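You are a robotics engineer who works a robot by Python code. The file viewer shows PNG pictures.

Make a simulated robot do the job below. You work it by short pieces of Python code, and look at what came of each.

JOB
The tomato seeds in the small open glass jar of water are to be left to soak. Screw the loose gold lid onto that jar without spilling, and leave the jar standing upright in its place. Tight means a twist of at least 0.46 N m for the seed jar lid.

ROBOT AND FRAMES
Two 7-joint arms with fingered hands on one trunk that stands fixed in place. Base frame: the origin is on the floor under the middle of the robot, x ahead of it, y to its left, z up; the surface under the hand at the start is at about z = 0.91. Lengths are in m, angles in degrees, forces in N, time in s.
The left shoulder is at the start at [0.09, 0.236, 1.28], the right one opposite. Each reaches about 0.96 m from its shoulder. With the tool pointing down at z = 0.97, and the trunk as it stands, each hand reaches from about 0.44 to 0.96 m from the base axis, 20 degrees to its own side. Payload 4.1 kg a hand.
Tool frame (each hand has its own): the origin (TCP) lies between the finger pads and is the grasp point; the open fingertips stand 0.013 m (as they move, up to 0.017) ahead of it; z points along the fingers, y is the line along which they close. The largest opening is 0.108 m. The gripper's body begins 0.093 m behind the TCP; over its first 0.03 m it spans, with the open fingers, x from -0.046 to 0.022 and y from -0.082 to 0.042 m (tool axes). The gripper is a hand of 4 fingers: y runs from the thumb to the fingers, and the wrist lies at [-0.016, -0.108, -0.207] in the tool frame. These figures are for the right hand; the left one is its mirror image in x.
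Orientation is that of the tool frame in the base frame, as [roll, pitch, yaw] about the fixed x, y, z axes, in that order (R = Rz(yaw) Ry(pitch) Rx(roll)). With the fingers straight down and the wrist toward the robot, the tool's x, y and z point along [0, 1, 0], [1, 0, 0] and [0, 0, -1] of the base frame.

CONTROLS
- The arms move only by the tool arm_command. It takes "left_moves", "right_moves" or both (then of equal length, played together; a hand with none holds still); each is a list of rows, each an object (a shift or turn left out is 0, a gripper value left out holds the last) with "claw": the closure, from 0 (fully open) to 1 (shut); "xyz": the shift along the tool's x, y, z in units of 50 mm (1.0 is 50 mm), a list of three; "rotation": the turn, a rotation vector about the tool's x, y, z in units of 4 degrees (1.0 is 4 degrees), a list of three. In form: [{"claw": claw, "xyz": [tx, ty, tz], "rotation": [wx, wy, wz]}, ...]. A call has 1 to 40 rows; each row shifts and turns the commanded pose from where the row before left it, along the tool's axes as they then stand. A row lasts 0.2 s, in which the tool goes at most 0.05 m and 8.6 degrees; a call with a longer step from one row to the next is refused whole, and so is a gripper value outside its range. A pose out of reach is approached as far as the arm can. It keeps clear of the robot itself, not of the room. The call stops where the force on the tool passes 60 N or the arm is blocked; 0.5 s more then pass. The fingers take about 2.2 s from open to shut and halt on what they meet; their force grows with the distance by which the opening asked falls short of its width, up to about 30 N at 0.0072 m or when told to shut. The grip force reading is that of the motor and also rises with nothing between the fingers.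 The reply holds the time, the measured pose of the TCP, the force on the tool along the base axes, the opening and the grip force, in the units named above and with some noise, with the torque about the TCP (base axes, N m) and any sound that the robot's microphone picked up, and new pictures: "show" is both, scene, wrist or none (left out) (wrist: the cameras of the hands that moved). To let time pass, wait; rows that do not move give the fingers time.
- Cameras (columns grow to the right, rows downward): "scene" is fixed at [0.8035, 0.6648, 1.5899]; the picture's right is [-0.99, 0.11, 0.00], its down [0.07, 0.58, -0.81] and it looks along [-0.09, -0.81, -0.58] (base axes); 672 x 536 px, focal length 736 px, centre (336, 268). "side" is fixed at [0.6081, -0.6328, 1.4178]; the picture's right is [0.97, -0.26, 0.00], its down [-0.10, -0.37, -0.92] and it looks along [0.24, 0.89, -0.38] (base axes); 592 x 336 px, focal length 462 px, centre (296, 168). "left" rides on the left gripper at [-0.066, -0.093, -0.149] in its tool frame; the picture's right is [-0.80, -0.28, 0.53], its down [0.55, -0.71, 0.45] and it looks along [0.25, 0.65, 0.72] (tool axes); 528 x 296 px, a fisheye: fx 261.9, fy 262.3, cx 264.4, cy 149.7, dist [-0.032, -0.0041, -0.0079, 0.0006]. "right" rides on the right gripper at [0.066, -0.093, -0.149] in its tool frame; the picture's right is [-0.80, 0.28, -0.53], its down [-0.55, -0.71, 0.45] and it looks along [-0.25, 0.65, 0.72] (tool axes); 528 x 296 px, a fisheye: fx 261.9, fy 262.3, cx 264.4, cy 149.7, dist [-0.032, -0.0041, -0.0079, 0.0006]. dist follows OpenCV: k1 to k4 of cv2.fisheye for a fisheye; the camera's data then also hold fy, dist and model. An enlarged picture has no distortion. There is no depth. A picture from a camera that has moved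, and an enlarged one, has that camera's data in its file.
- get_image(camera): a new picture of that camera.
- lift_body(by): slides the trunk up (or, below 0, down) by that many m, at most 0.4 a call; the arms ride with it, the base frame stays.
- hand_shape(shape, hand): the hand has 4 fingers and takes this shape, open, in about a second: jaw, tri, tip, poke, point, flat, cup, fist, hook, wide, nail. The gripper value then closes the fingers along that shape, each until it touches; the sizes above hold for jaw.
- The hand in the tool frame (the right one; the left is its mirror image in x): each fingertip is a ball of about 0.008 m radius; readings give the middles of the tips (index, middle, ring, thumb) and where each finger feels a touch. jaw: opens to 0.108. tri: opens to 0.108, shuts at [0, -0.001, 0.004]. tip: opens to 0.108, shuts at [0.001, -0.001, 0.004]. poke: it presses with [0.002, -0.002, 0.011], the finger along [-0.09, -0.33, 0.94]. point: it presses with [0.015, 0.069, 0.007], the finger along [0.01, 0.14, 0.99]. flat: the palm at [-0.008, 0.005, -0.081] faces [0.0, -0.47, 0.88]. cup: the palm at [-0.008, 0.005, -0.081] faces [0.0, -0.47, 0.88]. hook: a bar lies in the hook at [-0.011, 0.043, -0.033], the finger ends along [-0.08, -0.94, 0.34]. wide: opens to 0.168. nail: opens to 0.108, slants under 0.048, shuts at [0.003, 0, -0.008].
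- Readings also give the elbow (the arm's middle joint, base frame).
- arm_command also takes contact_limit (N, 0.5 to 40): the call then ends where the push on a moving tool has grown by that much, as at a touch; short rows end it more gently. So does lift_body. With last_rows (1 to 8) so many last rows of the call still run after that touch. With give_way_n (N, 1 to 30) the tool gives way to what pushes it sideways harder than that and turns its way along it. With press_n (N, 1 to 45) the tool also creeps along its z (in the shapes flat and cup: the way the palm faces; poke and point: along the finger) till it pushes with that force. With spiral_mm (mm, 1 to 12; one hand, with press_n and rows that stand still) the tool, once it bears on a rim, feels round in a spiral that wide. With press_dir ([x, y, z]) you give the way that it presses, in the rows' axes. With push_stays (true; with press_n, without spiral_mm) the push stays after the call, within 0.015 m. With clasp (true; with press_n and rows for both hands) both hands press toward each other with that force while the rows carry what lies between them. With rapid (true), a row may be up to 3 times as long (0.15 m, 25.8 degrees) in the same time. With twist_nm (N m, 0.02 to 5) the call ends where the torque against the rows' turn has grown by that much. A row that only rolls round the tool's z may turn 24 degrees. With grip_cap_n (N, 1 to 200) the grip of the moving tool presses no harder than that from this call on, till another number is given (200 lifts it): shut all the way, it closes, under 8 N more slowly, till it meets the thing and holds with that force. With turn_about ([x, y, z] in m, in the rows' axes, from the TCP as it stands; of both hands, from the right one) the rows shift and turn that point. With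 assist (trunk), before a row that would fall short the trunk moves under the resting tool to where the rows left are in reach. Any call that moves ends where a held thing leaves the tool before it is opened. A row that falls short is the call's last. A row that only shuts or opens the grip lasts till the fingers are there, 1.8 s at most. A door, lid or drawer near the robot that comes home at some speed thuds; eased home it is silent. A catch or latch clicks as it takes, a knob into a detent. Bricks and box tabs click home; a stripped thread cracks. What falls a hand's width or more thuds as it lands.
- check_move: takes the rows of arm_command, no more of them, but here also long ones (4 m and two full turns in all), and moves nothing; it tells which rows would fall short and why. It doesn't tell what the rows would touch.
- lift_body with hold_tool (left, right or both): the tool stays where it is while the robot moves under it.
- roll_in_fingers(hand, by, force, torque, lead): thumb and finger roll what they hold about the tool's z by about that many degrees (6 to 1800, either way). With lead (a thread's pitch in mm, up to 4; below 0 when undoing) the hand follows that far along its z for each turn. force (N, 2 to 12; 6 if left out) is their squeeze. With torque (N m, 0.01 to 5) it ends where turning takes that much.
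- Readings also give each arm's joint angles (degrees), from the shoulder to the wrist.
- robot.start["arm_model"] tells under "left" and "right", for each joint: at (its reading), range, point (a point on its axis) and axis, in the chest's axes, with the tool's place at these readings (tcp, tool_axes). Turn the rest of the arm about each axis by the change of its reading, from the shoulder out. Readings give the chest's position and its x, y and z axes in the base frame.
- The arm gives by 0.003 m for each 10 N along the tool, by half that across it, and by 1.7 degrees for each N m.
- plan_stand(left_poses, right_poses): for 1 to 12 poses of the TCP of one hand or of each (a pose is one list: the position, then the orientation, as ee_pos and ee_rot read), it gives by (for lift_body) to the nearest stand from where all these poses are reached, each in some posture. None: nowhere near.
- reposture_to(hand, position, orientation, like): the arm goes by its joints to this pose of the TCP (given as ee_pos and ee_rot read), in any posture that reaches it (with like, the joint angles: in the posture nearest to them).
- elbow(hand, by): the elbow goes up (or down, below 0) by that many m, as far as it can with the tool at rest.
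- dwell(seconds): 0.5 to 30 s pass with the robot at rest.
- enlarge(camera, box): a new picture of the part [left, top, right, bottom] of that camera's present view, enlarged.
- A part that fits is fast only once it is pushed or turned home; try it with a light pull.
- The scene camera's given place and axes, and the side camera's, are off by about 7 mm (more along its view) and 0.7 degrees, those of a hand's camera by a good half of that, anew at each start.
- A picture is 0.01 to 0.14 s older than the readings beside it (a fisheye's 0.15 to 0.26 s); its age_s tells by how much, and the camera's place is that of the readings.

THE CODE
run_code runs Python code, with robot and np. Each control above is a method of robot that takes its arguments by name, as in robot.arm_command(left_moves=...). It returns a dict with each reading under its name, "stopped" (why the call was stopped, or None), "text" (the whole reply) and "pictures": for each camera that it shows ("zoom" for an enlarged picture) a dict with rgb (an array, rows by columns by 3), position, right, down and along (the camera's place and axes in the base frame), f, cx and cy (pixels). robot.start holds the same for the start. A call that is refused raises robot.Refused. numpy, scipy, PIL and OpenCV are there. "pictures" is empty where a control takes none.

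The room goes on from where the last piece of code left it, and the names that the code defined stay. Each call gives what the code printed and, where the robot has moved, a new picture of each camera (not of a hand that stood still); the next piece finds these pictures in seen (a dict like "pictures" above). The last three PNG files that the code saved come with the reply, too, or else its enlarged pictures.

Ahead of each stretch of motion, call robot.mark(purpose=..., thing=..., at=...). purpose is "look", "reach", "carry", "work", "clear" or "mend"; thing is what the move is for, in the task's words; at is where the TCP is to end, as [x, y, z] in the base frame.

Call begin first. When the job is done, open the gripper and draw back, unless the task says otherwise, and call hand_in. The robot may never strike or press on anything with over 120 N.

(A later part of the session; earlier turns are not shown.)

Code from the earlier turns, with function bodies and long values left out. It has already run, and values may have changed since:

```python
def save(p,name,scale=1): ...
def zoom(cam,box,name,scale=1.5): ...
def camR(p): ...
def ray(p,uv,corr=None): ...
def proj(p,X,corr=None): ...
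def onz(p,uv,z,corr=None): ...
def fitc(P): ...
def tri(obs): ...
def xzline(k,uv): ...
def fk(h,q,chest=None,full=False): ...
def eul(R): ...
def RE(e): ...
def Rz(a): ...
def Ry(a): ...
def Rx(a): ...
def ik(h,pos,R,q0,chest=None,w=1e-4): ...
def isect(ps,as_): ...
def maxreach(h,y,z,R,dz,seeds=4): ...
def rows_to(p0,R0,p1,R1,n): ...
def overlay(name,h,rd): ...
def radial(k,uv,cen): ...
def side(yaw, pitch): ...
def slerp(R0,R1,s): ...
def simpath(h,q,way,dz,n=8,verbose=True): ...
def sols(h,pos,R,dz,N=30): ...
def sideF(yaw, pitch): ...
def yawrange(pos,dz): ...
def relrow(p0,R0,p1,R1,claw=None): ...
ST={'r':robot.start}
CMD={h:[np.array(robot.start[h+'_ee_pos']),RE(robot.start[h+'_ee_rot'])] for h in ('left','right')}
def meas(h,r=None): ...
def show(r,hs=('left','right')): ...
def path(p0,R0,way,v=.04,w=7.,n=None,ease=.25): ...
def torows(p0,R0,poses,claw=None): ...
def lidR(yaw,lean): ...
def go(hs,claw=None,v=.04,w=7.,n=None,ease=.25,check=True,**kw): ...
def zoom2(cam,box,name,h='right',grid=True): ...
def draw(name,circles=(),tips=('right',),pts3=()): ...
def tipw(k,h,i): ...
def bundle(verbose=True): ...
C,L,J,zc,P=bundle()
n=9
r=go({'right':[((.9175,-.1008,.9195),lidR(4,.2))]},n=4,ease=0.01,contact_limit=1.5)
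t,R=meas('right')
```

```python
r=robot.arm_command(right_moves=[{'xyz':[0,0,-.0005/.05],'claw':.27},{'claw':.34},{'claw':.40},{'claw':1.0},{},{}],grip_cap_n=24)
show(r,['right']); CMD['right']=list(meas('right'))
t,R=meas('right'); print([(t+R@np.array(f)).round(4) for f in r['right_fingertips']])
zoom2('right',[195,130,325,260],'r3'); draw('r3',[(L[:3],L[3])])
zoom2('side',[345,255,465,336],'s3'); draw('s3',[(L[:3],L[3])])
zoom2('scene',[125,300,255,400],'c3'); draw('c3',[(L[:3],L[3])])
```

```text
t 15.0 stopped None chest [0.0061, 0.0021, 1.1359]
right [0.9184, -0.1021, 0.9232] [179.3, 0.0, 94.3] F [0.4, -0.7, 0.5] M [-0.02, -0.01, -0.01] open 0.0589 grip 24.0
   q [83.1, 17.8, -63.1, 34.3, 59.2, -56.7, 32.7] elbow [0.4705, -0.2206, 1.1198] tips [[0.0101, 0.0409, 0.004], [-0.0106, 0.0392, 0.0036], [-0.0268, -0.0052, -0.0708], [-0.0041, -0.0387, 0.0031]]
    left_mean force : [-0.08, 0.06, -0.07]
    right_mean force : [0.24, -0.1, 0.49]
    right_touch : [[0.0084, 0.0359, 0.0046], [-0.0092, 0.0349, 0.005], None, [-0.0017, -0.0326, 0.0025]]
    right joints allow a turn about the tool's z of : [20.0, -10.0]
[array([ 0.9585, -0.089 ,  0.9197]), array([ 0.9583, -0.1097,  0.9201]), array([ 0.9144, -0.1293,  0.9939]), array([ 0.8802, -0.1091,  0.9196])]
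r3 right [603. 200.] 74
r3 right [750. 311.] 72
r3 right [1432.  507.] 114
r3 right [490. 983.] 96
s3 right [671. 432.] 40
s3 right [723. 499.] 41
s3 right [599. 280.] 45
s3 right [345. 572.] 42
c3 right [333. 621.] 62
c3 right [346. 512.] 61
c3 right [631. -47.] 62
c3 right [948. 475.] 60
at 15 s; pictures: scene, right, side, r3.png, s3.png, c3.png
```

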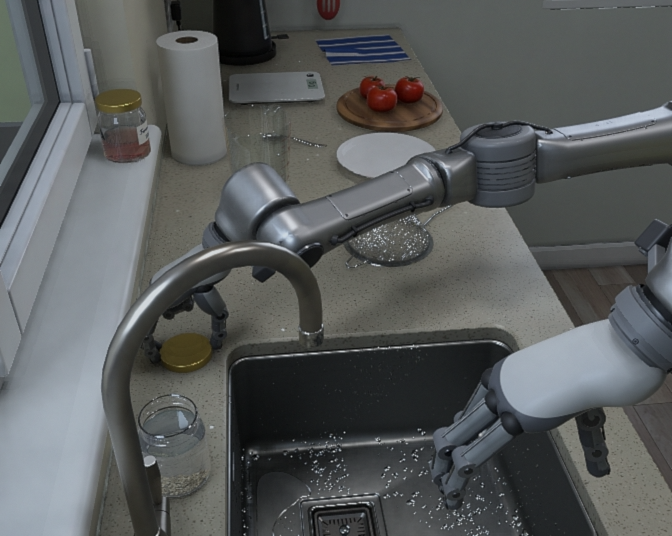

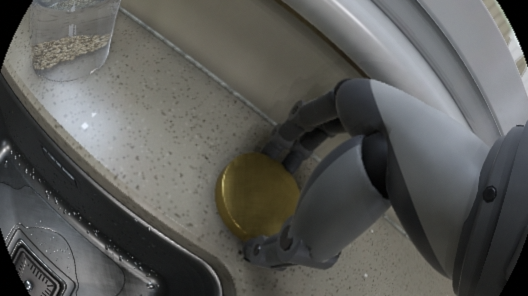

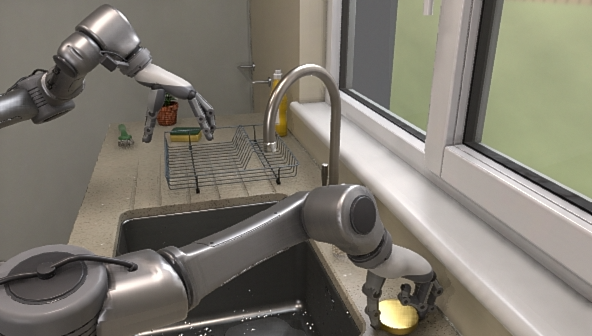

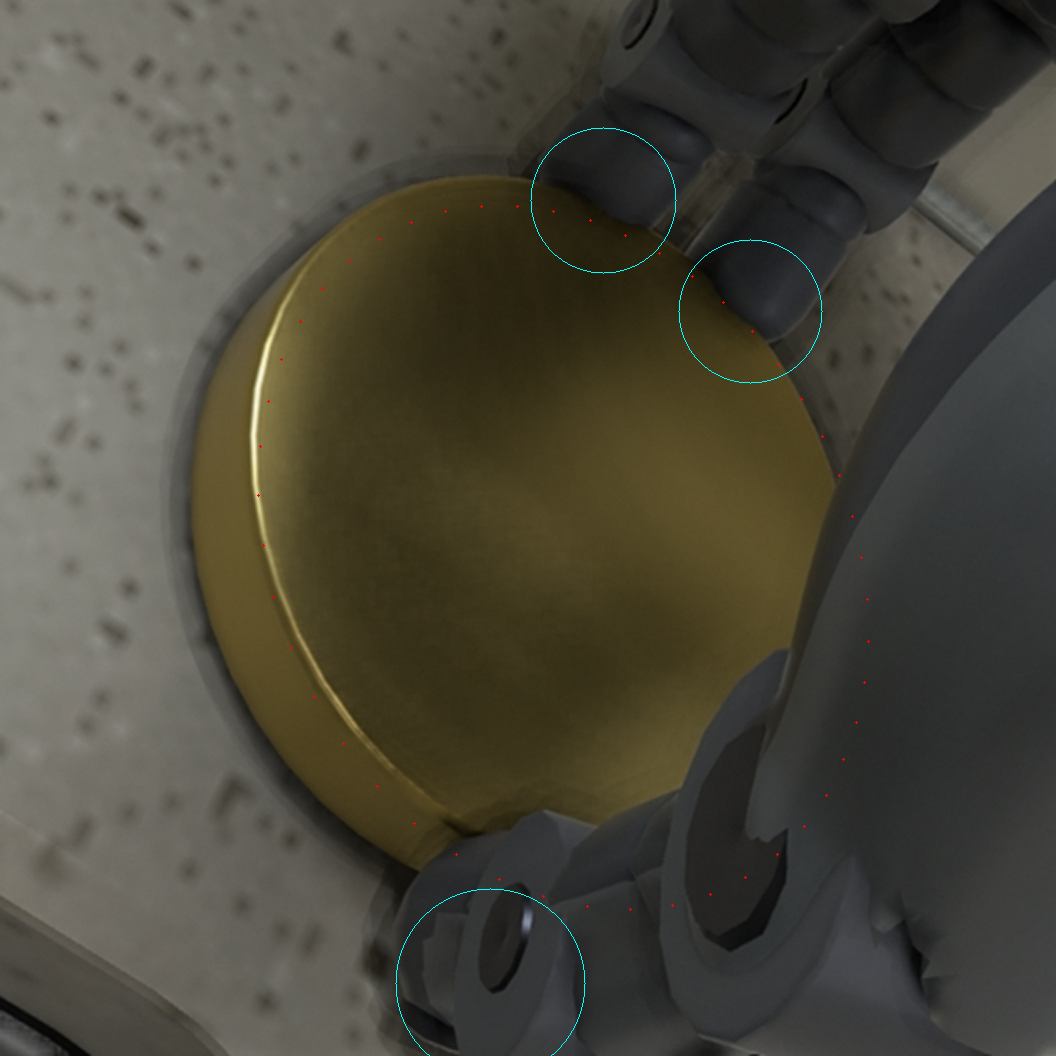

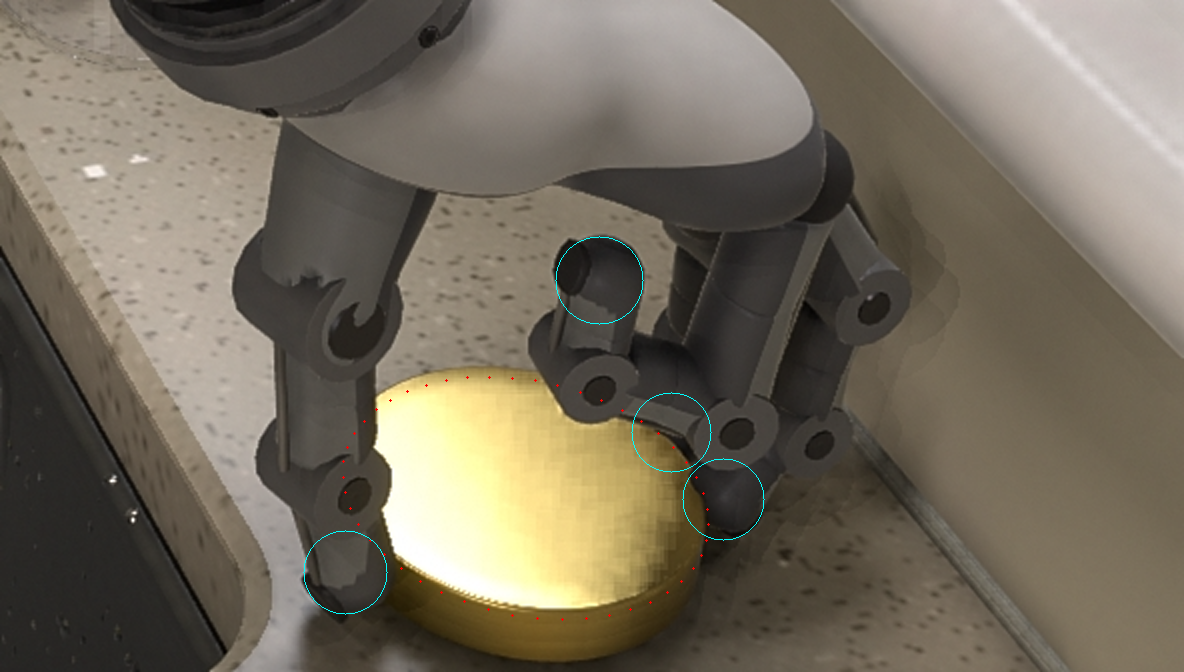

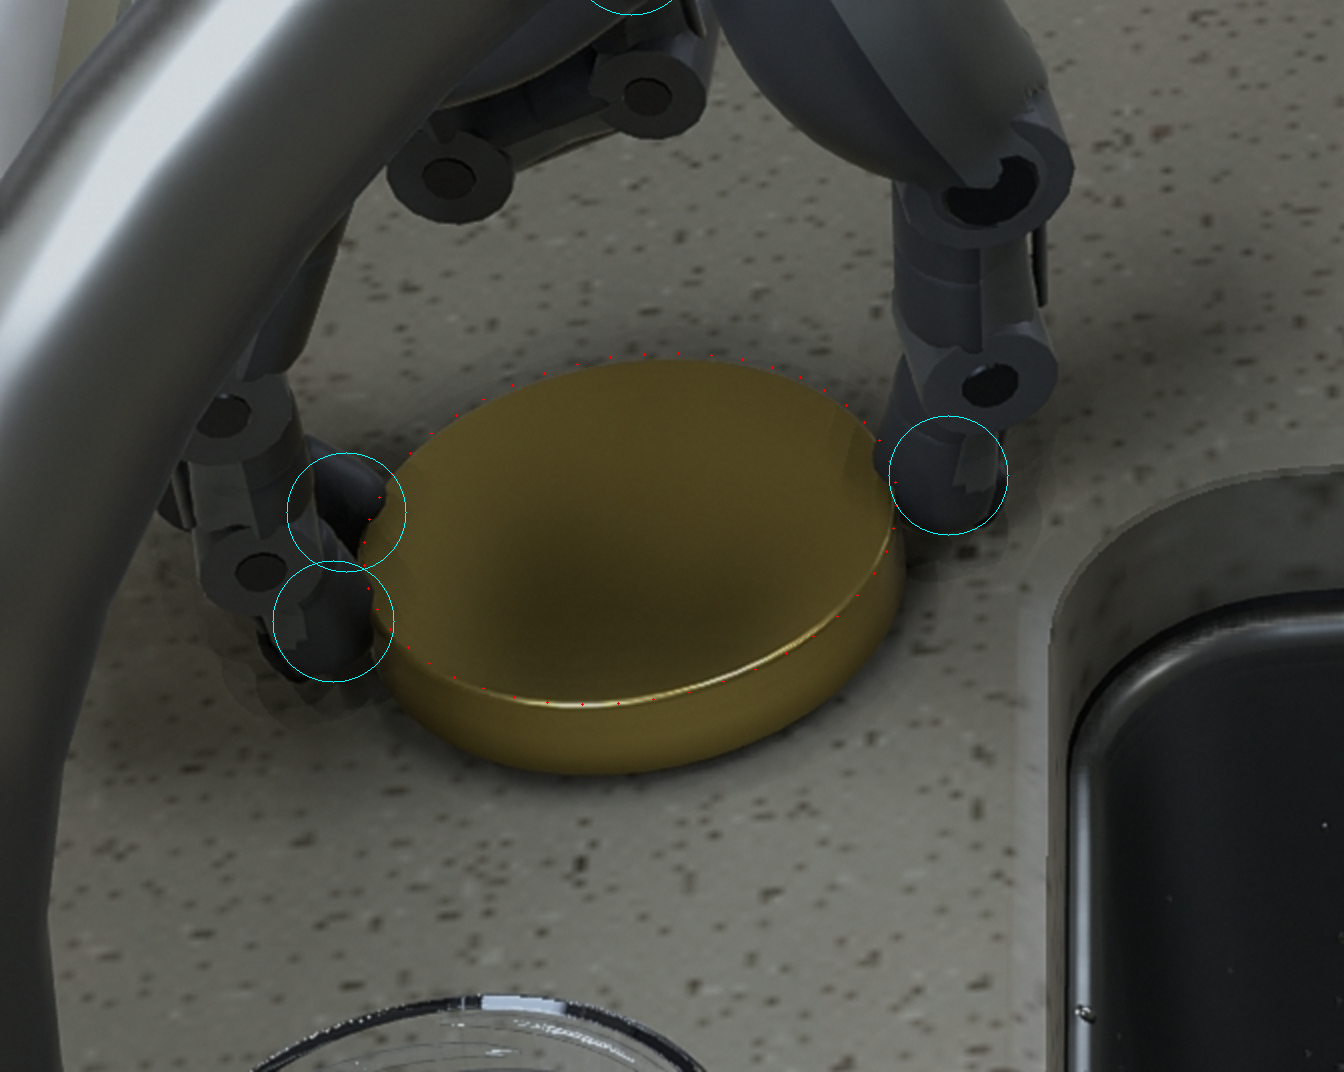

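```python
def hand_spheres(h):
    m=1 if h=='right' else -1
    S=[((0.009,.061,.004),.009),((-.01,.062,.004),.009),((-.028,.062,0),.009),((-.007,-.061,.002),.01),
       ((.011,.062,-.043),.011),((-.014,.068,-.043),.011),((-.041,.058,-.04),.011),((.013,.03,-.088),.012),((-.012,.035,-.09),.012),((-.035,.03,-.085),.012),
       ((0,-.056,-.05),.014),((.005,-.05,-.08),.018),((-.012,0,-.105),.034),((-.012,-.04,-.125),.036),((-.016,-.07,-.16),.048),((-.016,-.108,-.207),.06),((.066,-.093,-.149),.025)]
    return [(np.array([m*c[0],c[1],c[2]]),r) for c,r in S]
def body(h,q,ch):
    p,R,P_,A_=fk(h,q,ch,True); S=[(p+R@c,r) for c,r in hand_spheres(h)]
    e=P_[4]+A_[4]*((P_[5]-P_[4])@A_[4])
    for s in np.linspace(0,1,6): S.append((P_[4]+(e-P_[4])*s,.04))
    S.append((P_[3],.055))
    for s in np.linspace(.3,1,5): S.append((P_[2]+(P_[3]-P_[2])*s,.05))
    return S
a_=np.linspace(0,np.pi,14); tb=np.array([.931,.238]); te=np.array([.770,.138]); tr=np.linalg.norm(te-tb)/2
TAP=[np.r_[tb,z] for z in np.arange(.92,1.19,.02)]+[np.r_[(tb+te)/2+(tb-te)/2*np.cos(a),1.185+tr*np.sin(a)] for a in a_]+[np.r_[te,z] for z in np.arange(1.135,1.19,.015)]
TAP=np.array(TAP); LEV=np.array([[.9305,.176,z] for z in np.arange(.95,1.025,.01)])
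def clear(S):
    out={'tap':9,'lever':9,'counter':9,'sill':9}
    for c,r in S:
        out['tap']=min(out['tap'],np.linalg.norm(TAP-c,axis=1).min()-r-.014)
        out['lever']=min(out['lever'],np.linalg.norm(LEV-c,axis=1).min()-r-.011)
        ins=min(c[0]-.46,.868-c[0],c[1]+.12,.225-c[1]); dz=c[2]-.911
        dx=max(ins,0,.365-c[0]); d=np.hypot(dx,max(dz,0))-r
        out['counter']=min(out['counter'],d)
        out['sill']=min(out['sill'],np.hypot(max(.983-c[0],0),c[2]-1.04)-.016-r)
    return {k:round(float(v),3) for k,v in out.items()}
def simposes(h,poses,q=None,every=2):
    q=np.array(ST['r'][h+'_joint angles']) if q is None else q; ch=np.array(ST['r']['chest position']); out=[]
    for i,(p,R) in enumerate(poses):
        q,e,a=ik(h,p,R,q,ch,w=1e-3); S=body(h,q,ch); out.append(S)
        if i%every==0 or i==len(poses)-1: print(i,p.round(3),q.round(0),round(e,3),'elb',fk(h,q,ch,True)[2][3].round(2),clear(S))
    return q,out
def mutual(SA,SB): return round(min(np.linalg.norm(a-b)-ra-rb for a,ra in SA for b,rb in SB),3)
WS=np.array([.60,-.06])
RG=sideF(28,5); JG=np.array([J[0],J[1],zc+.026])-RG@[0,0,.001]
PRE=JG-RG@[0,0,.08]+[0,0,.004]
wayL=[((.68,.16,1.04),sideF(24,42)),((.79,.055,.965),sideF(28,12)),(PRE,RG)]
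wayR=[((.912,-.102,.934),lidR(4,1)),((.85,-.115,.965),lidR(10,2)),((.72,-.17,1.06),lidR(60,0)),((.63,-.17,1.11),lidR(120,0))]
nL=len(path(*CMD['left'],wayL));nR=len(path(*CMD['right'],wayR));print(nL,nR)
n=max(nL,nR)
pl=path(*CMD['left'],wayL,n=n);pr=path(*CMD['right'],wayR,n=n)
ql,SL=simposes('left',pl);qr,SR=simposes('right',pr)
print([mutual(a,b) for a,b in zip(SL,SR)])
simposes('left',path(PRE,RG,[(JG,RG)],n=4),ql)
for y0 in (150,170,190):
  for ws in ((.60,-.06),(.63,-.07)):
    pp=path(*CMD['right'],wayR+[((*ws,1.071),lidR(y0,0))],v=.1,w=30,ease=0.01)
    rows=torows(*CMD['right'],pp); k=len(rows)
    rows+= [{'rotation':[0,0,(y0+100)/4/10]}]*10+[{'rotation':[0,0,2.5]}]*6
    print(y0,ws,k,robot.check_move(right_moves=rows)['text'].split('\n')[0][:200])
```

```text
25 24
0 [0.614 0.292 1.12 ] [ 64.  70. -32. 123.  71. -96.  59.] 0.0 elb [0.32 0.54 1.16] {'tap': 0.145, 'lever': 0.273, 'counter': 0.196, 'sill': 0.291}
2 [0.614 0.29  1.119] [ 63.  71. -32. 123.  71. -93.  54.] 0.0 elb [0.32 0.55 1.16] {'tap': 0.14, 'lever': 0.271, 'counter': 0.195, 'sill': 0.29}
4 [0.615 0.286 1.118] [ 62.  71. -31. 123.  72. -89.  45.] 0.0 elb [0.31 0.55 1.15] {'tap': 0.13, 'lever': 0.268, 'counter': 0.192, 'sill': 0.287}
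6 [0.619 0.277 1.113] [ 61.  71. -30. 124.  72. -84.  33.] 0.0 elb [0.31 0.55 1.15] {'tap': 0.119, 'lever': 0.261, 'counter': 0.187, 'sill': 0.283}
8 [0.625 0.263 1.105] [ 60.  70. -31. 125.  72. -80.  22.] 0.0 elb [0.32 0.55 1.14] {'tap': 0.103, 'lever': 0.249, 'counter': 0.179, 'sill': 0.279}
10 [0.634 0.243 1.093] [ 60.  68. -33. 126.  69. -77.  11.] 0.0 elb [0.32 0.54 1.13] {'tap': 0.086, 'lever': 0.236, 'counter': 0.167, 'sill': 0.273}
12 [0.647 0.217 1.076] [ 59.  65. -37. 127.  61. -73.   3.] 0.0 elb [0.34 0.53 1.11] {'tap': 0.066, 'lever': 0.223, 'counter': 0.15, 'sill': 0.264}
14 [0.668 0.18  1.053] [ 59.  59. -44. 127.  46. -71.  -2.] 0.0 elb [0.36 0.51 1.09] {'tap': 0.054, 'lever': 0.208, 'counter': 0.12, 'sill': 0.247}
16 [0.699 0.13  1.023] [ 58.  49. -53. 123.  23. -72.  -2.] 0.0 elb [0.39 0.46 1.04] {'tap': 0.077, 'lever': 0.195, 'counter': 0.074, 'sill': 0.218}
18 [0.742 0.079 0.991] [ 57.  38. -62. 110.   1. -69.  -1.] 0.0 elb [0.41 0.4  1.  ] {'tap': 0.123, 'lever': 0.191, 'counter': 0.034, 'sill': 0.18}
20 [0.793 0.055 0.964] [ 57.  31. -66.  94. -16. -60.   3.] 0.0 elb [0.41 0.35 0.98] {'tap': 0.143, 'lever': 0.155, 'counter': 0.009, 'sill': 0.138}
22 [0.833 0.057 0.952] [ 58.  28. -67.  82. -24. -53.   7.] 0.0 elb [0.42 0.34 0.97] {'tap': 0.144, 'lever': 0.119, 'counter': -0.005, 'sill': 0.108}
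24 [0.849 0.06  0.948] [ 58.  27. -67.  77. -27. -49.  10.] 0.0 elb [0.42 0.33 0.97] {'tap': 0.139, 'lever': 0.102, 'counter': -0.009, 'sill': 0.096}
0 [ 0.916 -0.102  0.928] [ 84.  17. -63.  33.  60. -57.  32.] 0.0 elb [ 0.47 -0.21  1.12] {'tap': 0.157, 'lever': 0.217, 'counter': 0.005, 'sill': 0.011}
2 [ 0.894 -0.104  0.946] [ 80.  25. -62.  52.  55. -62.  40.] 0.0 elb [ 0.47 -0.27  1.11] {'tap': 0.152, 'lever': 0.236, 'counter': 0.022, 'sill': 0.027}
4 [ 0.847 -0.116  0.967] [ 76.  35. -60.  72.  54. -67.  43.] 0.0 elb [ 0.46 -0.34  1.11] {'tap': 0.171, 'lever': 0.249, 'counter': 0.042, 'sill': 0.046}
6 [ 0.801 -0.135  0.998] [ 75.  44. -56.  85.  63. -68.  33.] 0.0 elb [ 0.44 -0.4   1.12] {'tap': 0.224, 'lever': 0.267, 'counter': 0.074, 'sill': 0.087}
8 [ 0.77  -0.151  1.022] [ 74.  49. -52.  89.  74. -69.  19.] 0.0 elb [ 0.42 -0.43  1.13] {'tap': 0.233, 'lever': 0.287, 'counter': 0.098, 'sill': 0.117}
10 [ 0.744 -0.164  1.043] [ 74.  52. -49.  90.  85. -71.   4.] 0.0 elb [ 0.41 -0.44  1.14] {'tap': 0.229, 'lever': 0.307, 'counter': 0.119, 'sill': 0.148}
12 [ 0.719 -0.17   1.061] [ 75.  53. -45.  90.  94. -76. -10.] 0.0 elb [ 0.41 -0.45  1.15] {'tap': 0.227, 'lever': 0.325, 'counter': 0.137, 'sill': 0.182}
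14 [ 0.694 -0.17   1.076] [ 75.  53. -42.  89. 102. -81. -21.] 0.0 elb [ 0.41 -0.45  1.16] {'tap': 0.226, 'lever': 0.336, 'counter': 0.152, 'sill': 0.219}
16 [ 0.672 -0.17   1.089] [ 76.  53. -39.  87. 109. -88. -32.] 0.0 elb [ 0.41 -0.45  1.16] {'tap': 0.229, 'lever': 0.351, 'counter': 0.166, 'sill': 0.254}
18 [ 0.654 -0.17   1.1  ] [ 77.  51. -38.  85. 114. -95. -42.] 0.0 elb [ 0.42 -0.44  1.17] {'tap': 0.234, 'lever': 0.37, 'counter': 0.176, 'sill': 0.287}
20 [ 0.64  -0.17   1.106] [  79.   50.  -37.   82.  118. -101.  -50.] 0.0 elb [ 0.42 -0.43  1.17] {'tap': 0.239, 'lever': 0.386, 'counter': 0.182, 'sill': 0.296}
22 [ 0.633 -0.17   1.109] [  79.   48.  -36.   81.  120. -106.  -55.] 0.0 elb [ 0.43 -0.42  1.17] {'tap': 0.244, 'lever': 0.397, 'counter': 0.185, 'sill': 0.297}
24 [ 0.63 -0.17  1.11] [  80.   48.  -36.   80.  121. -107.  -57.] 0.0 elb [ 0.43 -0.41  1.17] {'tap': 0.247, 'lever': 0.401, 'counter': 0.186, 'sill': 0.298}
[np.float64(0.318), np.float64(0.315), np.float64(0.309), np.float64(0.304), np.float64(0.301), np.float64(0.304), np.float64(0.31), np.float64(0.318), np.float64(0.326), np.float64(0.32), np.float64(0.3), np.float64(0.277), np.float64(0.252), np.float64(0.225), np.float64(0.199), np.float64(0.174), np.float64(0.149), np.float64(0.13), np.float64(0.111), np.float64(0.106), np.float64(0.119), np.float64(0.127), np.float64(0.13), np.float64(0.135), np.float64(0.138)]
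0 [0.862 0.067 0.946] [ 59.  27. -67.  74. -27. -47.  11.] 0.0 elb [0.42 0.33 0.98] {'tap': 0.126, 'lever': 0.088, 'counter': -0.009, 'sill': 0.086}
2 [0.907 0.091 0.939] [ 60.  26. -66.  62. -31. -37.  16.] 0.0 elb [0.43 0.32 0.98] {'tap': 0.081, 'lever': 0.037, 'counter': -0.007, 'sill': 0.061}
3 [0.92  0.098 0.937] [ 61.  25. -66.  58. -32. -34.  18.] 0.0 elb [0.43 0.31 0.99] {'tap': 0.069, 'lever': 0.023, 'counter': -0.008, 'sill': 0.057}
150 (0.6, -0.06) 7 right hand would fall short: row 21, 22, 23 (row 21: joint 5, 7 at its end (1 is at the shoulder); short by 0.001 m and 5.0 degrees; another posture of the arm reaches the last pose; with assist the r
150 (0.63, -0.07) 6 right hand would fall short: row 21, 22 (row 21: joint 5, 7 at its end (1 is at the shoulder); short by 0.003 m and 11.0 degrees; another posture of the arm reaches the last pose; with assist the robo
170 (0.6, -0.06) 7 right hand would fall short: row 21, 22, 23 (row 21: joint 5, 7 at its end (1 is at the shoulder); short by 0.001 m and 5.0 degrees; another posture of the arm reaches the last pose; with assist the r
170 (0.63, -0.07) 7 right hand would fall short: row 22, 23 (row 22: joint 5, 7 at its end (1 is at the shoulder); short by 0.002 m and 11.0 degrees; another posture of the arm reaches the last pose; with assist the robo
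190 (0.6, -0.06) 8 right hand would fall short: row 22, 23, 24 (row 22: joint 5, 7 at its end (1 is at the shoulder); short by 0.001 m and 5.0 degrees; another posture of the arm reaches the last pose; with assist the r
190 (0.63, -0.07) 8 right hand would fall short: row 23, 24 (row 23: joint 5, 7 at its end (1 is at the shoulder); short by 0.002 m and 11.0 degrees; another posture of the arm reaches the last pose; with assist the robo
at 15 s; pictures: scene, side
```

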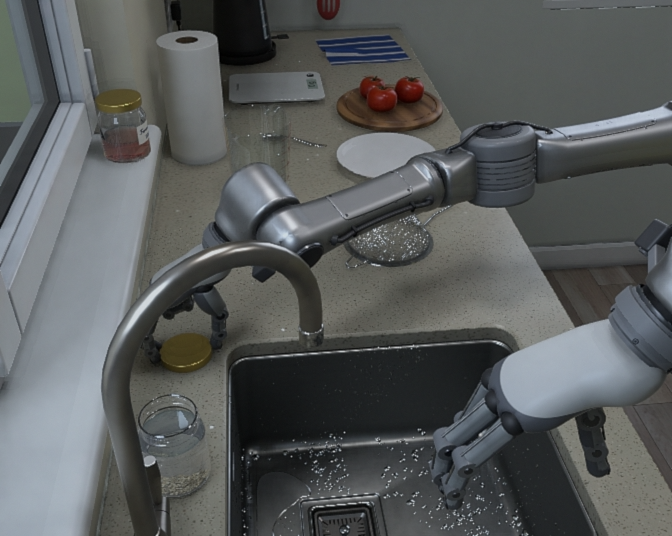

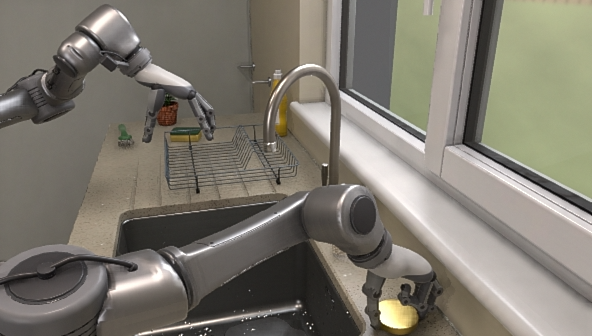

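```python
ch=np.array(ST['r']['chest position'])+[0,0,.10]
pl=path(CMD['left'][0]+[0,0,.1],CMD['left'][1],wayL+[(JG,RG)],n=26); q=np.array(ST['r']['left_joint angles'])
for i,(p,R) in enumerate(pl):
    q,e,a=ik('left',p,R,q,ch,w=1e-3)
    if i%3==1: print(i,p.round(3),q.round(0),round(e,3),fk('left',q,ch,True)[2][3].round(2),clear(body('left',q,ch)))
robot.mark(purpose='carry',thing='gold lid',at=[0.63,-0.17,1.11])
r=go({'right':[((.913,-.102,.933),lidR(4,1)),((.83,-.12,.962),lidR(12,1))]},v=.03)
if r and r['stopped'] is None and r['right_finger_force']>15:
    r=robot.lift_body(by=.10); show(r)
    for h in ('left','right'): CMD[h]=list(meas(h))
```

```text
1 [0.614 0.291 1.215] [ 63.  71. -32. 123.  70. -94.  57.] 0.0 [0.32 0.55 1.25] {'tap': 0.146, 'lever': 0.316, 'counter': 0.292, 'sill': 0.326}
4 [0.616 0.286 1.197] [ 60.  71. -32. 125.  70. -87.  45.] 0.0 [0.31 0.55 1.24] {'tap': 0.132, 'lever': 0.303, 'counter': 0.272, 'sill': 0.316}
7 [0.622 0.269 1.164] [ 55.  70. -33. 126.  67. -78.  27.] 0.0 [0.3  0.56 1.22] {'tap': 0.11, 'lever': 0.278, 'counter': 0.238, 'sill': 0.299}
10 [0.636 0.238 1.123] [ 52.  67. -38. 128.  59. -70.  10.] 0.0 [0.31 0.55 1.19] {'tap': 0.079, 'lever': 0.246, 'counter': 0.199, 'sill': 0.28}
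13 [0.664 0.187 1.067] [ 50.  58. -48. 127.  37. -65.  -0.] 0.0 [0.33 0.51 1.14] {'tap': 0.052, 'lever': 0.213, 'counter': 0.148, 'sill': 0.252}
16 [0.717 0.107 1.005] [ 47.  40. -60. 112.  -0. -63.  -1.] 0.0 [0.36 0.42 1.05] {'tap': 0.099, 'lever': 0.192, 'counter': 0.085, 'sill': 0.203}
19 [0.805 0.056 0.96 ] [ 49.  24. -66.  79. -33. -50.  11.] 0.0 [0.38 0.33 1.02] {'tap': 0.147, 'lever': 0.144, 'counter': 0.024, 'sill': 0.129}
22 [0.89  0.077 0.941] [ 55.  19. -67.  51. -49. -35.  31.] 0.0 [0.41 0.29 1.04] {'tap': 0.102, 'lever': 0.059, 'counter': 0.011, 'sill': 0.069}
25 [0.92  0.098 0.937] [ 58.  19. -68.  41. -56. -29.  43.] 0.0 [0.42 0.28 1.05] {'tap': 0.069, 'lever': 0.023, 'counter': 0.008, 'sill': 0.057}
t 17.3 stopped None chest [0.0059, 0.0017, 1.1359]
right [0.8292, -0.1182, 0.962] [179.3, -0.1, 102.0] F [0.2, 0.7, 0.1] M [-0.02, 0.01, 0.0] open 0.0585 grip 24.3
   q [74.0, 36.9, -57.5, 77.9, 54.1, -69.9, 43.2] elbow [0.4517, -0.3601, 1.1008] tips [[0.0097, 0.0406, 0.0043], [-0.0103, 0.0386, 0.0046], [-0.0268, -0.0052, -0.0708], [-0.0041, -0.0387, 0.0031]]
    right_touch : [[0.0078, 0.0368, 0.0054], [-0.0086, 0.0356, 0.0059], None, [-0.002, -0.0326, 0.0026]]
    right joints allow a turn about the tool's z of : [80.0, -60.0]
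right rows 5 err mm [-0.8  1.8  0. ] deg [0.04 0.31 0.  ]
t 19.1 stopped None chest [0.0062, 0.001, 1.2378]
left [0.6141, 0.2925, 1.2169] [-179.9, 0.0, 90.0] F [-0.3, -0.4, -0.3] M [0.01, 0.04, 0.03] open 0.108 grip 0.0
   q [63.7, 70.9, -32.0, 123.9, 70.7, -95.9, 60.0] elbow [0.3159, 0.5433, 1.2592] tips [[-0.0087, 0.0606, 0.0039], [0.0108, 0.0613, 0.0039], [0.0278, 0.0621, -0.001], [0.0067, -0.0615, 0.002]]
right [0.8303, -0.1181, 1.0618] [179.3, -0.1, 102.0] F [0.0, -0.5, 0.2] M [0.04, -0.01, 0.0] open 0.0584 grip 24.5
   q [74.3, 37.2, -58.5, 78.1, 54.5, -69.2, 43.7] elbow [0.4528, -0.3605, 1.2051] tips [[0.0097, 0.0406, 0.0043], [-0.0103, 0.0386, 0.0046], [-0.0268, -0.0052, -0.0708], [-0.0041, -0.0387, 0.0031]]
    right_touch : [[0.0074, 0.0367, 0.0051], [-0.0092, 0.0346, 0.0064], None, [-0.003, -0.0329, 0.0028]]
at 19 s; pictures: scene, right, left, side
```

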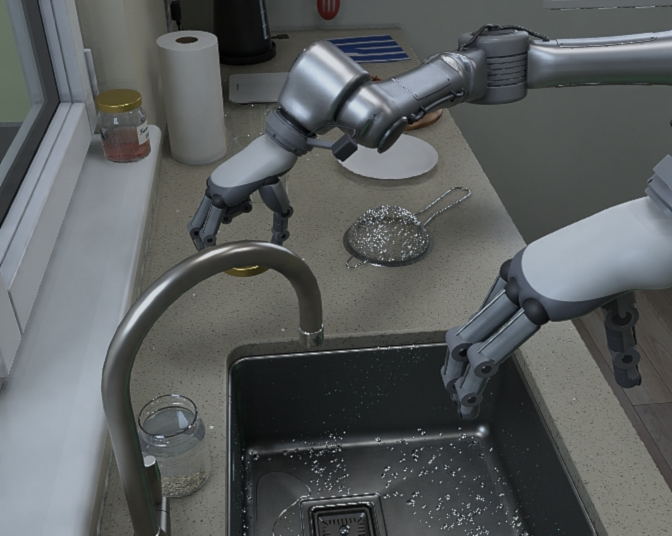

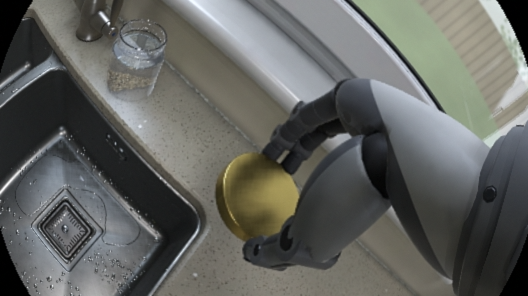

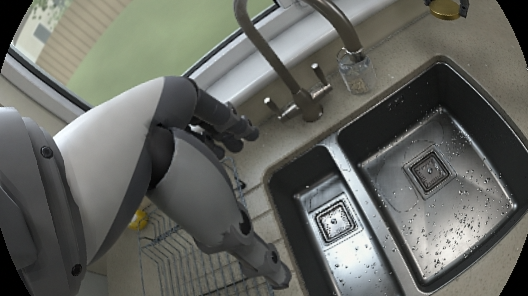

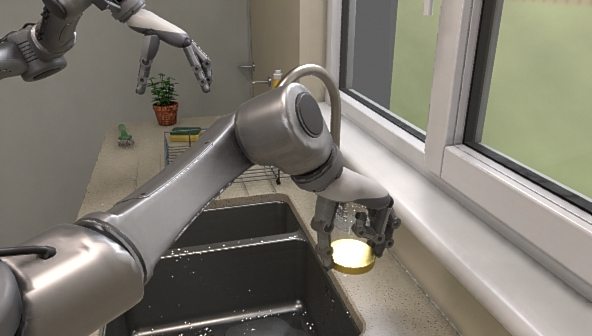

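```python
PRE=JG-RG@[0,0,.11]+[0,0,.012]
wayL=[((.655,.16,1.075),sideF(24,44)),((.755,.055,.985),sideF(28,14)),(PRE,RG)]
wayR=[((.74,-.16,1.085),lidR(65,0)),((.63,-.17,1.11),lidR(135,0))]
n=24
pl=path(*CMD['left'],wayL,n=n);pr=path(*CMD['right'],wayR,n=n)
ql,SL=simposes('left',pl,every=3);qr,SR=simposes('right',pr,every=6)
mm=min(mutual(a,b) for a,b in zip(SL,SR)); tp=min(clear(s)['tap'] for s in SL); ct=min(clear(s)['counter'] for s in SL); print(mm,tp,ct)
if mm>.05 and tp>.05 and ct>.015:
    robot.mark(purpose='reach',thing='seed jar',at=[float(v) for v in JG.round(3)])
    r=go({'left':wayL,'right':wayR},n=n,claw={'left':.06})
```

```text
0 [0.614 0.292 1.216] [ 63.  71. -32. 123.  70. -95.  58.] 0.0 elb [0.32 0.55 1.26] {'tap': 0.148, 'lever': 0.317, 'counter': 0.292, 'sill': 0.327}
3 [0.614 0.288 1.209] [ 61.  71. -31. 124.  71. -90.  49.] 0.0 elb [0.31 0.55 1.25] {'tap': 0.138, 'lever': 0.311, 'counter': 0.285, 'sill': 0.323}
6 [0.617 0.275 1.191] [ 58.  71. -31. 125.  71. -82.  31.] 0.0 elb [0.31 0.55 1.24] {'tap': 0.121, 'lever': 0.297, 'counter': 0.265, 'sill': 0.313}
9 [0.624 0.249 1.162] [ 55.  69. -33. 127.  67. -75.  14.] 0.0 elb [0.31 0.55 1.22] {'tap': 0.096, 'lever': 0.274, 'counter': 0.237, 'sill': 0.302}
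12 [0.638 0.205 1.119] [ 53.  63. -41. 130.  52. -70.   3.] 0.0 elb [0.33 0.53 1.18] {'tap': 0.063, 'lever': 0.25, 'counter': 0.198, 'sill': 0.286}
15 [0.67  0.134 1.054] [ 49.  48. -55. 126.  15. -70.  -0.] 0.0 elb [0.36 0.47 1.09] {'tap': 0.076, 'lever': 0.224, 'counter': 0.129, 'sill': 0.249}
18 [0.737 0.062 0.996] [ 48.  31. -66. 101. -18. -63.   4.] 0.0 elb [0.38 0.37 1.03] {'tap': 0.122, 'lever': 0.204, 'counter': 0.062, 'sill': 0.185}
21 [0.805 0.047 0.964] [ 50.  24. -69.  77. -36. -51.  15.] 0.0 elb [0.39 0.32 1.02] {'tap': 0.144, 'lever': 0.148, 'counter': 0.028, 'sill': 0.128}
23 [0.823 0.046 0.959] [ 51.  23. -69.  71. -40. -48.  18.] 0.0 elb [0.39 0.31 1.03] {'tap': 0.152, 'lever': 0.132, 'counter': 0.025, 'sill': 0.114}
0 [ 0.829 -0.119  1.062] [ 74.  37. -58.  77.  55. -68.  42.] 0.0 elb [ 0.45 -0.36  1.2 ] {'tap': 0.182, 'lever': 0.259, 'counter': 0.139, 'sill': 0.066}
6 [ 0.782 -0.145  1.074] [ 71.  45. -53.  84.  75. -65.   9.] 0.0 elb [ 0.43 -0.41  1.21] {'tap': 0.216, 'lever': 0.279, 'counter': 0.151, 'sill': 0.115}
12 [ 0.714 -0.164  1.091] [ 70.  48. -45.  83. 101. -79. -34.] 0.0 elb [ 0.42 -0.43  1.22] {'tap': 0.214, 'lever': 0.322, 'counter': 0.168, 'sill': 0.21}
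18 [ 0.653 -0.169  1.105] [  72.   46.  -41.   80.  115. -100.  -65.] 0.0 elb [ 0.43 -0.42  1.22] {'tap': 0.236, 'lever': 0.382, 'counter': 0.181, 'sill': 0.275}
23 [ 0.63 -0.17  1.11] [  74.   44.  -41.   80.  118. -109.  -75.] 0.0 elb [ 0.43 -0.41  1.23] {'tap': 0.257, 'lever': 0.415, 'counter': 0.186, 'sill': 0.286}
0.093 0.058 0.025
t 25.2 stopped None chest [0.0063, -0.0017, 1.238]
left [0.8239, 0.0468, 0.9595] [-177.7, -84.9, 26.0] F [0.2, -0.6, 0.0] M [0.01, -0.01, 0.0] open 0.1023 grip 0.1
   q [50.3, 22.7, -67.6, 72.4, -39.5, -48.4, 16.4] elbow [0.3906, 0.3143, 1.0235] tips [[-0.0086, 0.0584, 0.0037], [0.0101, 0.0576, 0.0036], [0.0282, 0.0594, 0.0001], [0.0065, -0.059, 0.0039]]
right [0.6305, -0.1677, 1.1094] [179.8, 0.0, -135.4] F [0.2, -1.1, 0.1] M [-0.01, -0.04, -0.01] open 0.0583 grip 23.9
   q [76.5, 47.3, -48.0, 81.3, 122.5, -104.0, -76.0] elbow [0.427, -0.4142, 1.2482] tips [[0.0097, 0.0406, 0.0043], [-0.0103, 0.0386, 0.0046], [-0.0268, -0.0052, -0.0708], [-0.0041, -0.0387, 0.0031]]
    right_touch : [[0.0078, 0.0364, 0.0051], [-0.0079, 0.0341, 0.0058], None, [-0.0024, -0.0327, 0.0039]]
    left joints allow a turn about the tool's z of : [130.0, -90.0]
    right joints allow a turn about the tool's z of : [280.0, -100.0]
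left rows 24 err mm [0.8 0.4 0.9] deg [0.13 0.18 0.29]
right rows 24 err mm [ 0.5  2.3 -0.6] deg [ 0.14  0.14 -0.4 ]
at 25 s; pictures: scene, right, left, side
```

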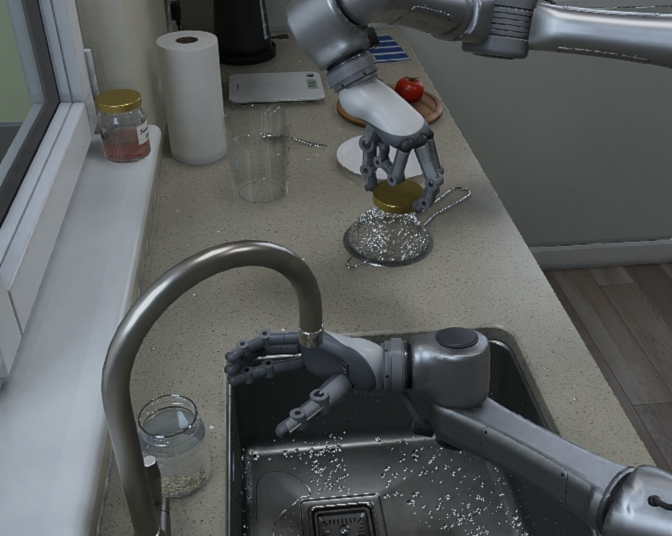

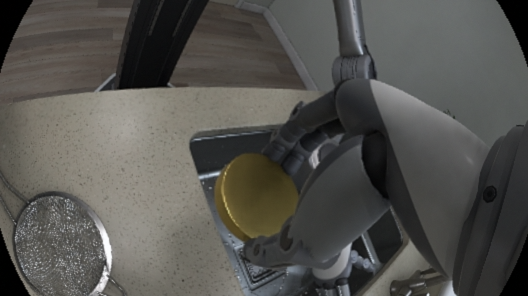

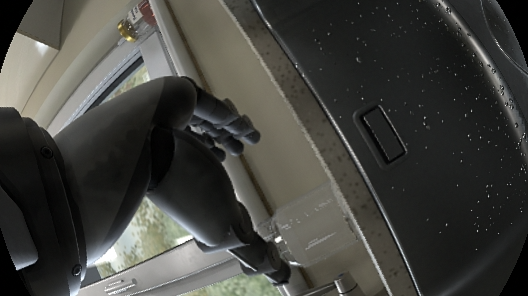

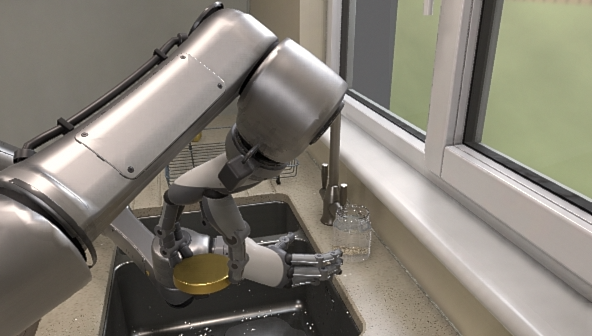

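```python
zoom2('scene',[125,310,375,510],'c4'); draw('c4',[(J[:3],J[3]),([J[0],J[1],zc],.037)],tips=('left',))
zoom2('side',[255,195,395,300],'s4'); draw('s4',[(J[:3],J[3]),([J[0],J[1],zc],.037)],tips=('left',))
zoom2('left',[220,100,400,296],'l4'); draw('l4',[(J[:3],J[3]),([J[0],J[1],zc+.03],.037),([J[0],J[1],zc+.06],.037)],tips=('left',))
ql,SL=simposes('left',path(*CMD['left'],[(JG,RG)],n=5),every=1)
q=ql;p,R,P_,A_=fk('left',q,np.array(ST['r']['chest position']),True); print(P_[4],P_[4]+A_[4]*((P_[5]-P_[4])@A_[4]),P_[5])
for i,s in enumerate(SL[-1]): print(i,clear([s])['counter'],end='; ')
```

```text
c4 left [589. 378.] 35
c4 left [578. 323.] 35
c4 left [575. 255.] 36
c4 left [849. 656.] 39
s4 left [668. 486.] 30
s4 left [672. 424.] 30
s4 left [676. 371.] 30
s4 left [375. 268.] 27
l4 left [210. 200.] 40
l4 left [138. 253.] 40
l4 left [ 58. 287.] 39
l4 left [343. 852.] 60
0 [0.835 0.053 0.956] [ 51.  23. -67.  68. -41. -45.  19.] 0.0 elb [0.39 0.31 1.03] {'tap': 0.146, 'lever': 0.119, 'counter': 0.023, 'sill': 0.105}
1 [0.859 0.066 0.951] [ 52.  22. -67.  62. -43. -41.  24.] 0.0 elb [0.4  0.3  1.03] {'tap': 0.129, 'lever': 0.091, 'counter': 0.021, 'sill': 0.086}
2 [0.884 0.079 0.945] [ 54.  21. -67.  54. -47. -36.  30.] 0.0 elb [0.41 0.3  1.04] {'tap': 0.104, 'lever': 0.063, 'counter': 0.016, 'sill': 0.07}
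3 [0.908 0.092 0.94 ] [ 56.  20. -68.  46. -53. -31.  39.] 0.0 elb [0.42 0.28 1.05] {'tap': 0.08, 'lever': 0.036, 'counter': 0.01, 'sill': 0.06}
4 [0.92  0.098 0.937] [ 58.  19. -69.  41. -56. -29.  44.] 0.0 elb [0.42 0.28 1.06] {'tap': 0.069, 'lever': 0.023, 'counter': 0.008, 'sill': 0.057}
[0.51564891 0.25078124 1.00731583] [0.69167111 0.14041884 0.92235463] [0.68824336 0.09732873 0.97121113]
0 0.008; 1 0.027; 2 0.045; 3 0.023; 4 0.008; 5 0.033; 6 0.059; 7 0.012; 8 0.035; 9 0.057; 10 0.022; 11 0.033; 12 0.028; 13 0.054; 14 0.085; 15 0.081; 16 0.092; 17 0.056; 18 0.039; 19 0.025; 20 0.021; 21 0.029; 22 0.045; 23 0.091; 24 0.213; 25 0.177; 26 0.145; 27 0.12; 28 0.096;
at 25 s; pictures: c4.png, s4.png, l4.png
```

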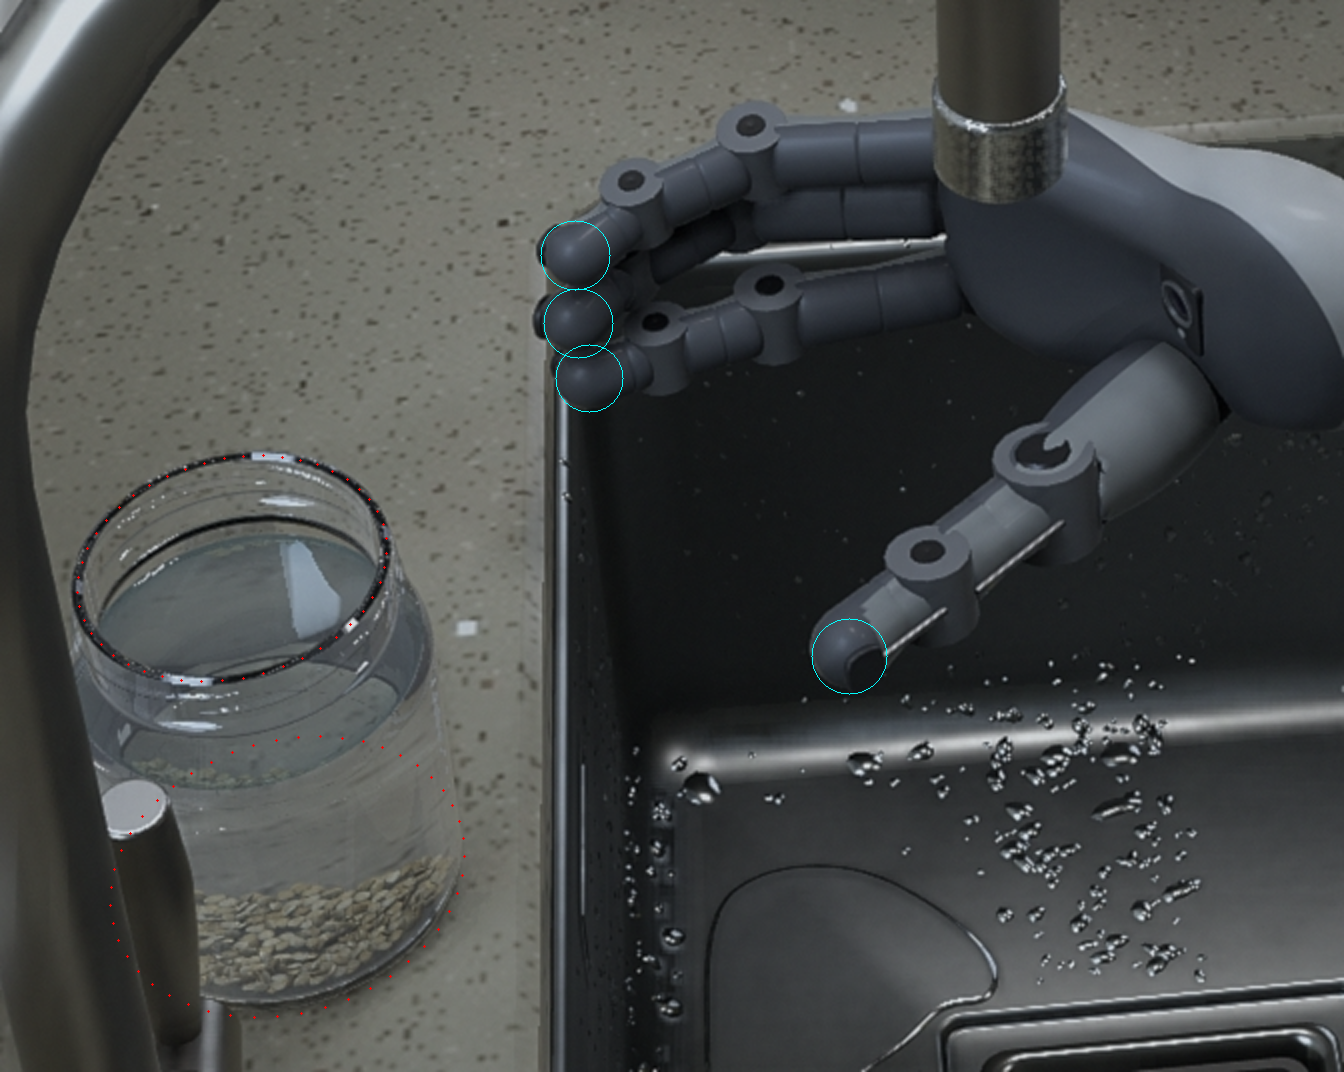

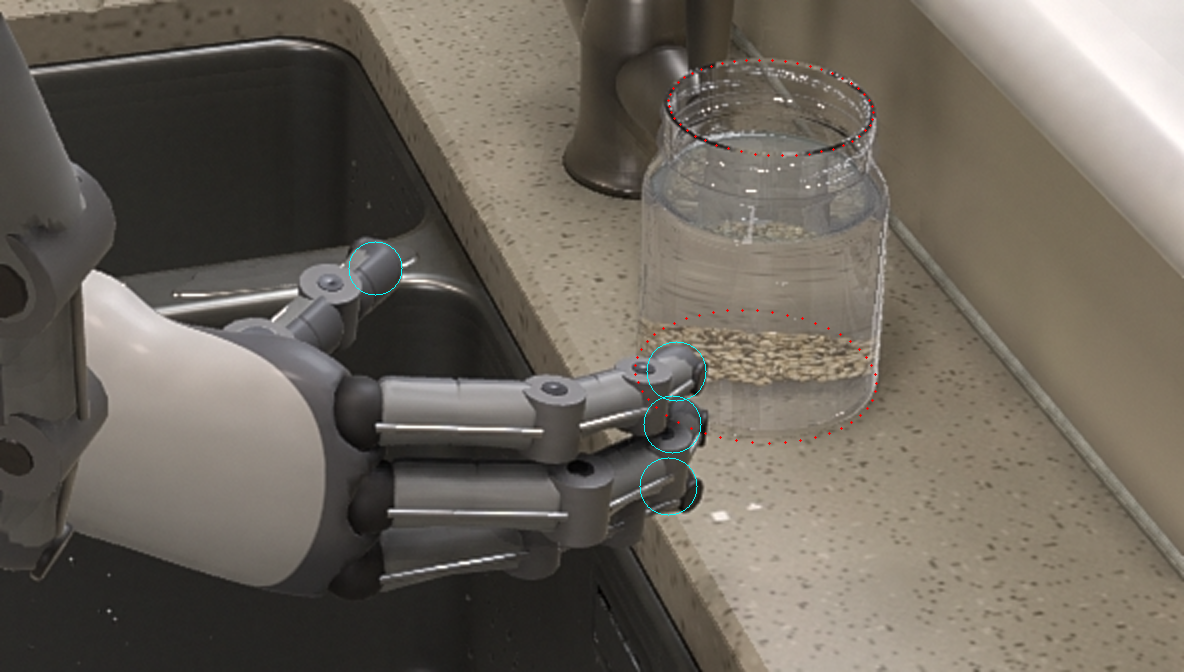

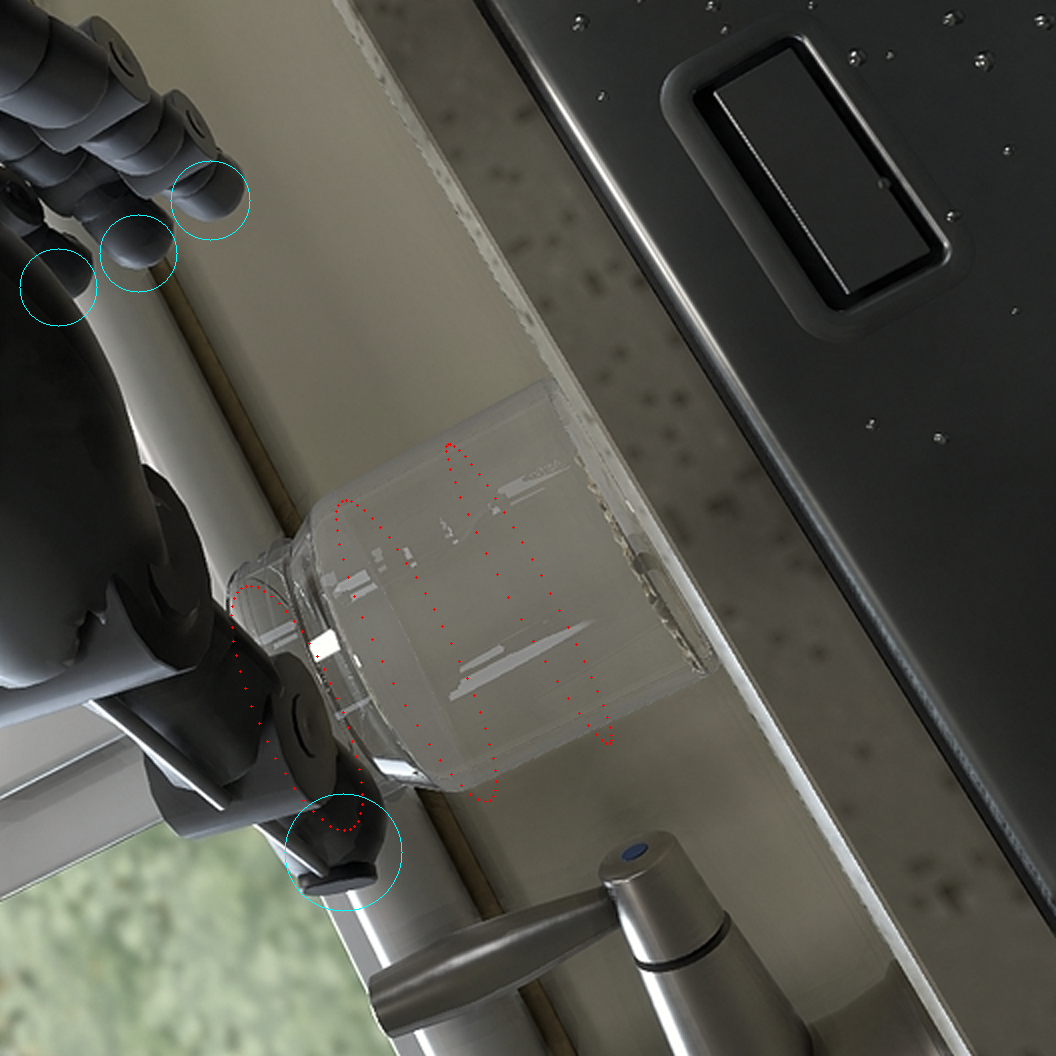

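```python
off=np.array([.0008,.0004,.0009])*.5
r=go({'left':[(JG-RG@[0,0,.04]+[0,0,.001]-off,RG),(JG-off,RG)]},v=.022,claw={'left':.1})
t,R=meas('left'); print('jar axis in tool',(R.T@(np.array([J[0],J[1],t[2]])-t)).round(4))
zoom2('scene',[115,370,275,520],'c5'); draw('c5',[(J[:3],J[3])],tips=('left',))
zoom2('side',[295,185,405,290],'s5'); draw('s5',[(J[:3],J[3])],tips=('left',))
```

```text
t 27.8 stopped None chest [0.0066, -0.0018, 1.238]
left [0.9167, 0.0956, 0.939] [-179.3, -84.8, 27.6] F [0.4, 0.4, 0.4] M [0.03, -0.03, 0.0] open 0.0983 grip 0.0
   q [56.4, 19.2, -66.0, 43.9, -54.4, -29.7, 38.6] elbow [0.4142, 0.2807, 1.0516] tips [[-0.009, 0.0558, 0.0051], [0.0105, 0.057, 0.0044], [0.0284, 0.0568, 0.0], [0.007, -0.0562, 0.0027]]
    right_touch : [[0.0093, 0.036, 0.0047], [-0.0073, 0.0339, 0.0053], None, [-0.0014, -0.0348, 0.0035]]
    left joints allow a turn about the tool's z of : [90.0, -40.0]
left rows 7 err mm [-2.8 -2.1  2.4] deg [-0.04  0.21  0.3 ]
jar axis in tool [ 0.0004 -0.0005  0.0048]
c5 left [396. 431.] 48
c5 left [371. 346.] 49
c5 left [372. 261.] 50
c5 left [696. 824.] 54
s5 left [743. 462.] 27
s5 left [754. 406.] 27
s5 left [752. 355.] 28
s5 left [463. 275.] 25
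at 28 s; pictures: scene, left, side, c5.png, s5.png
```

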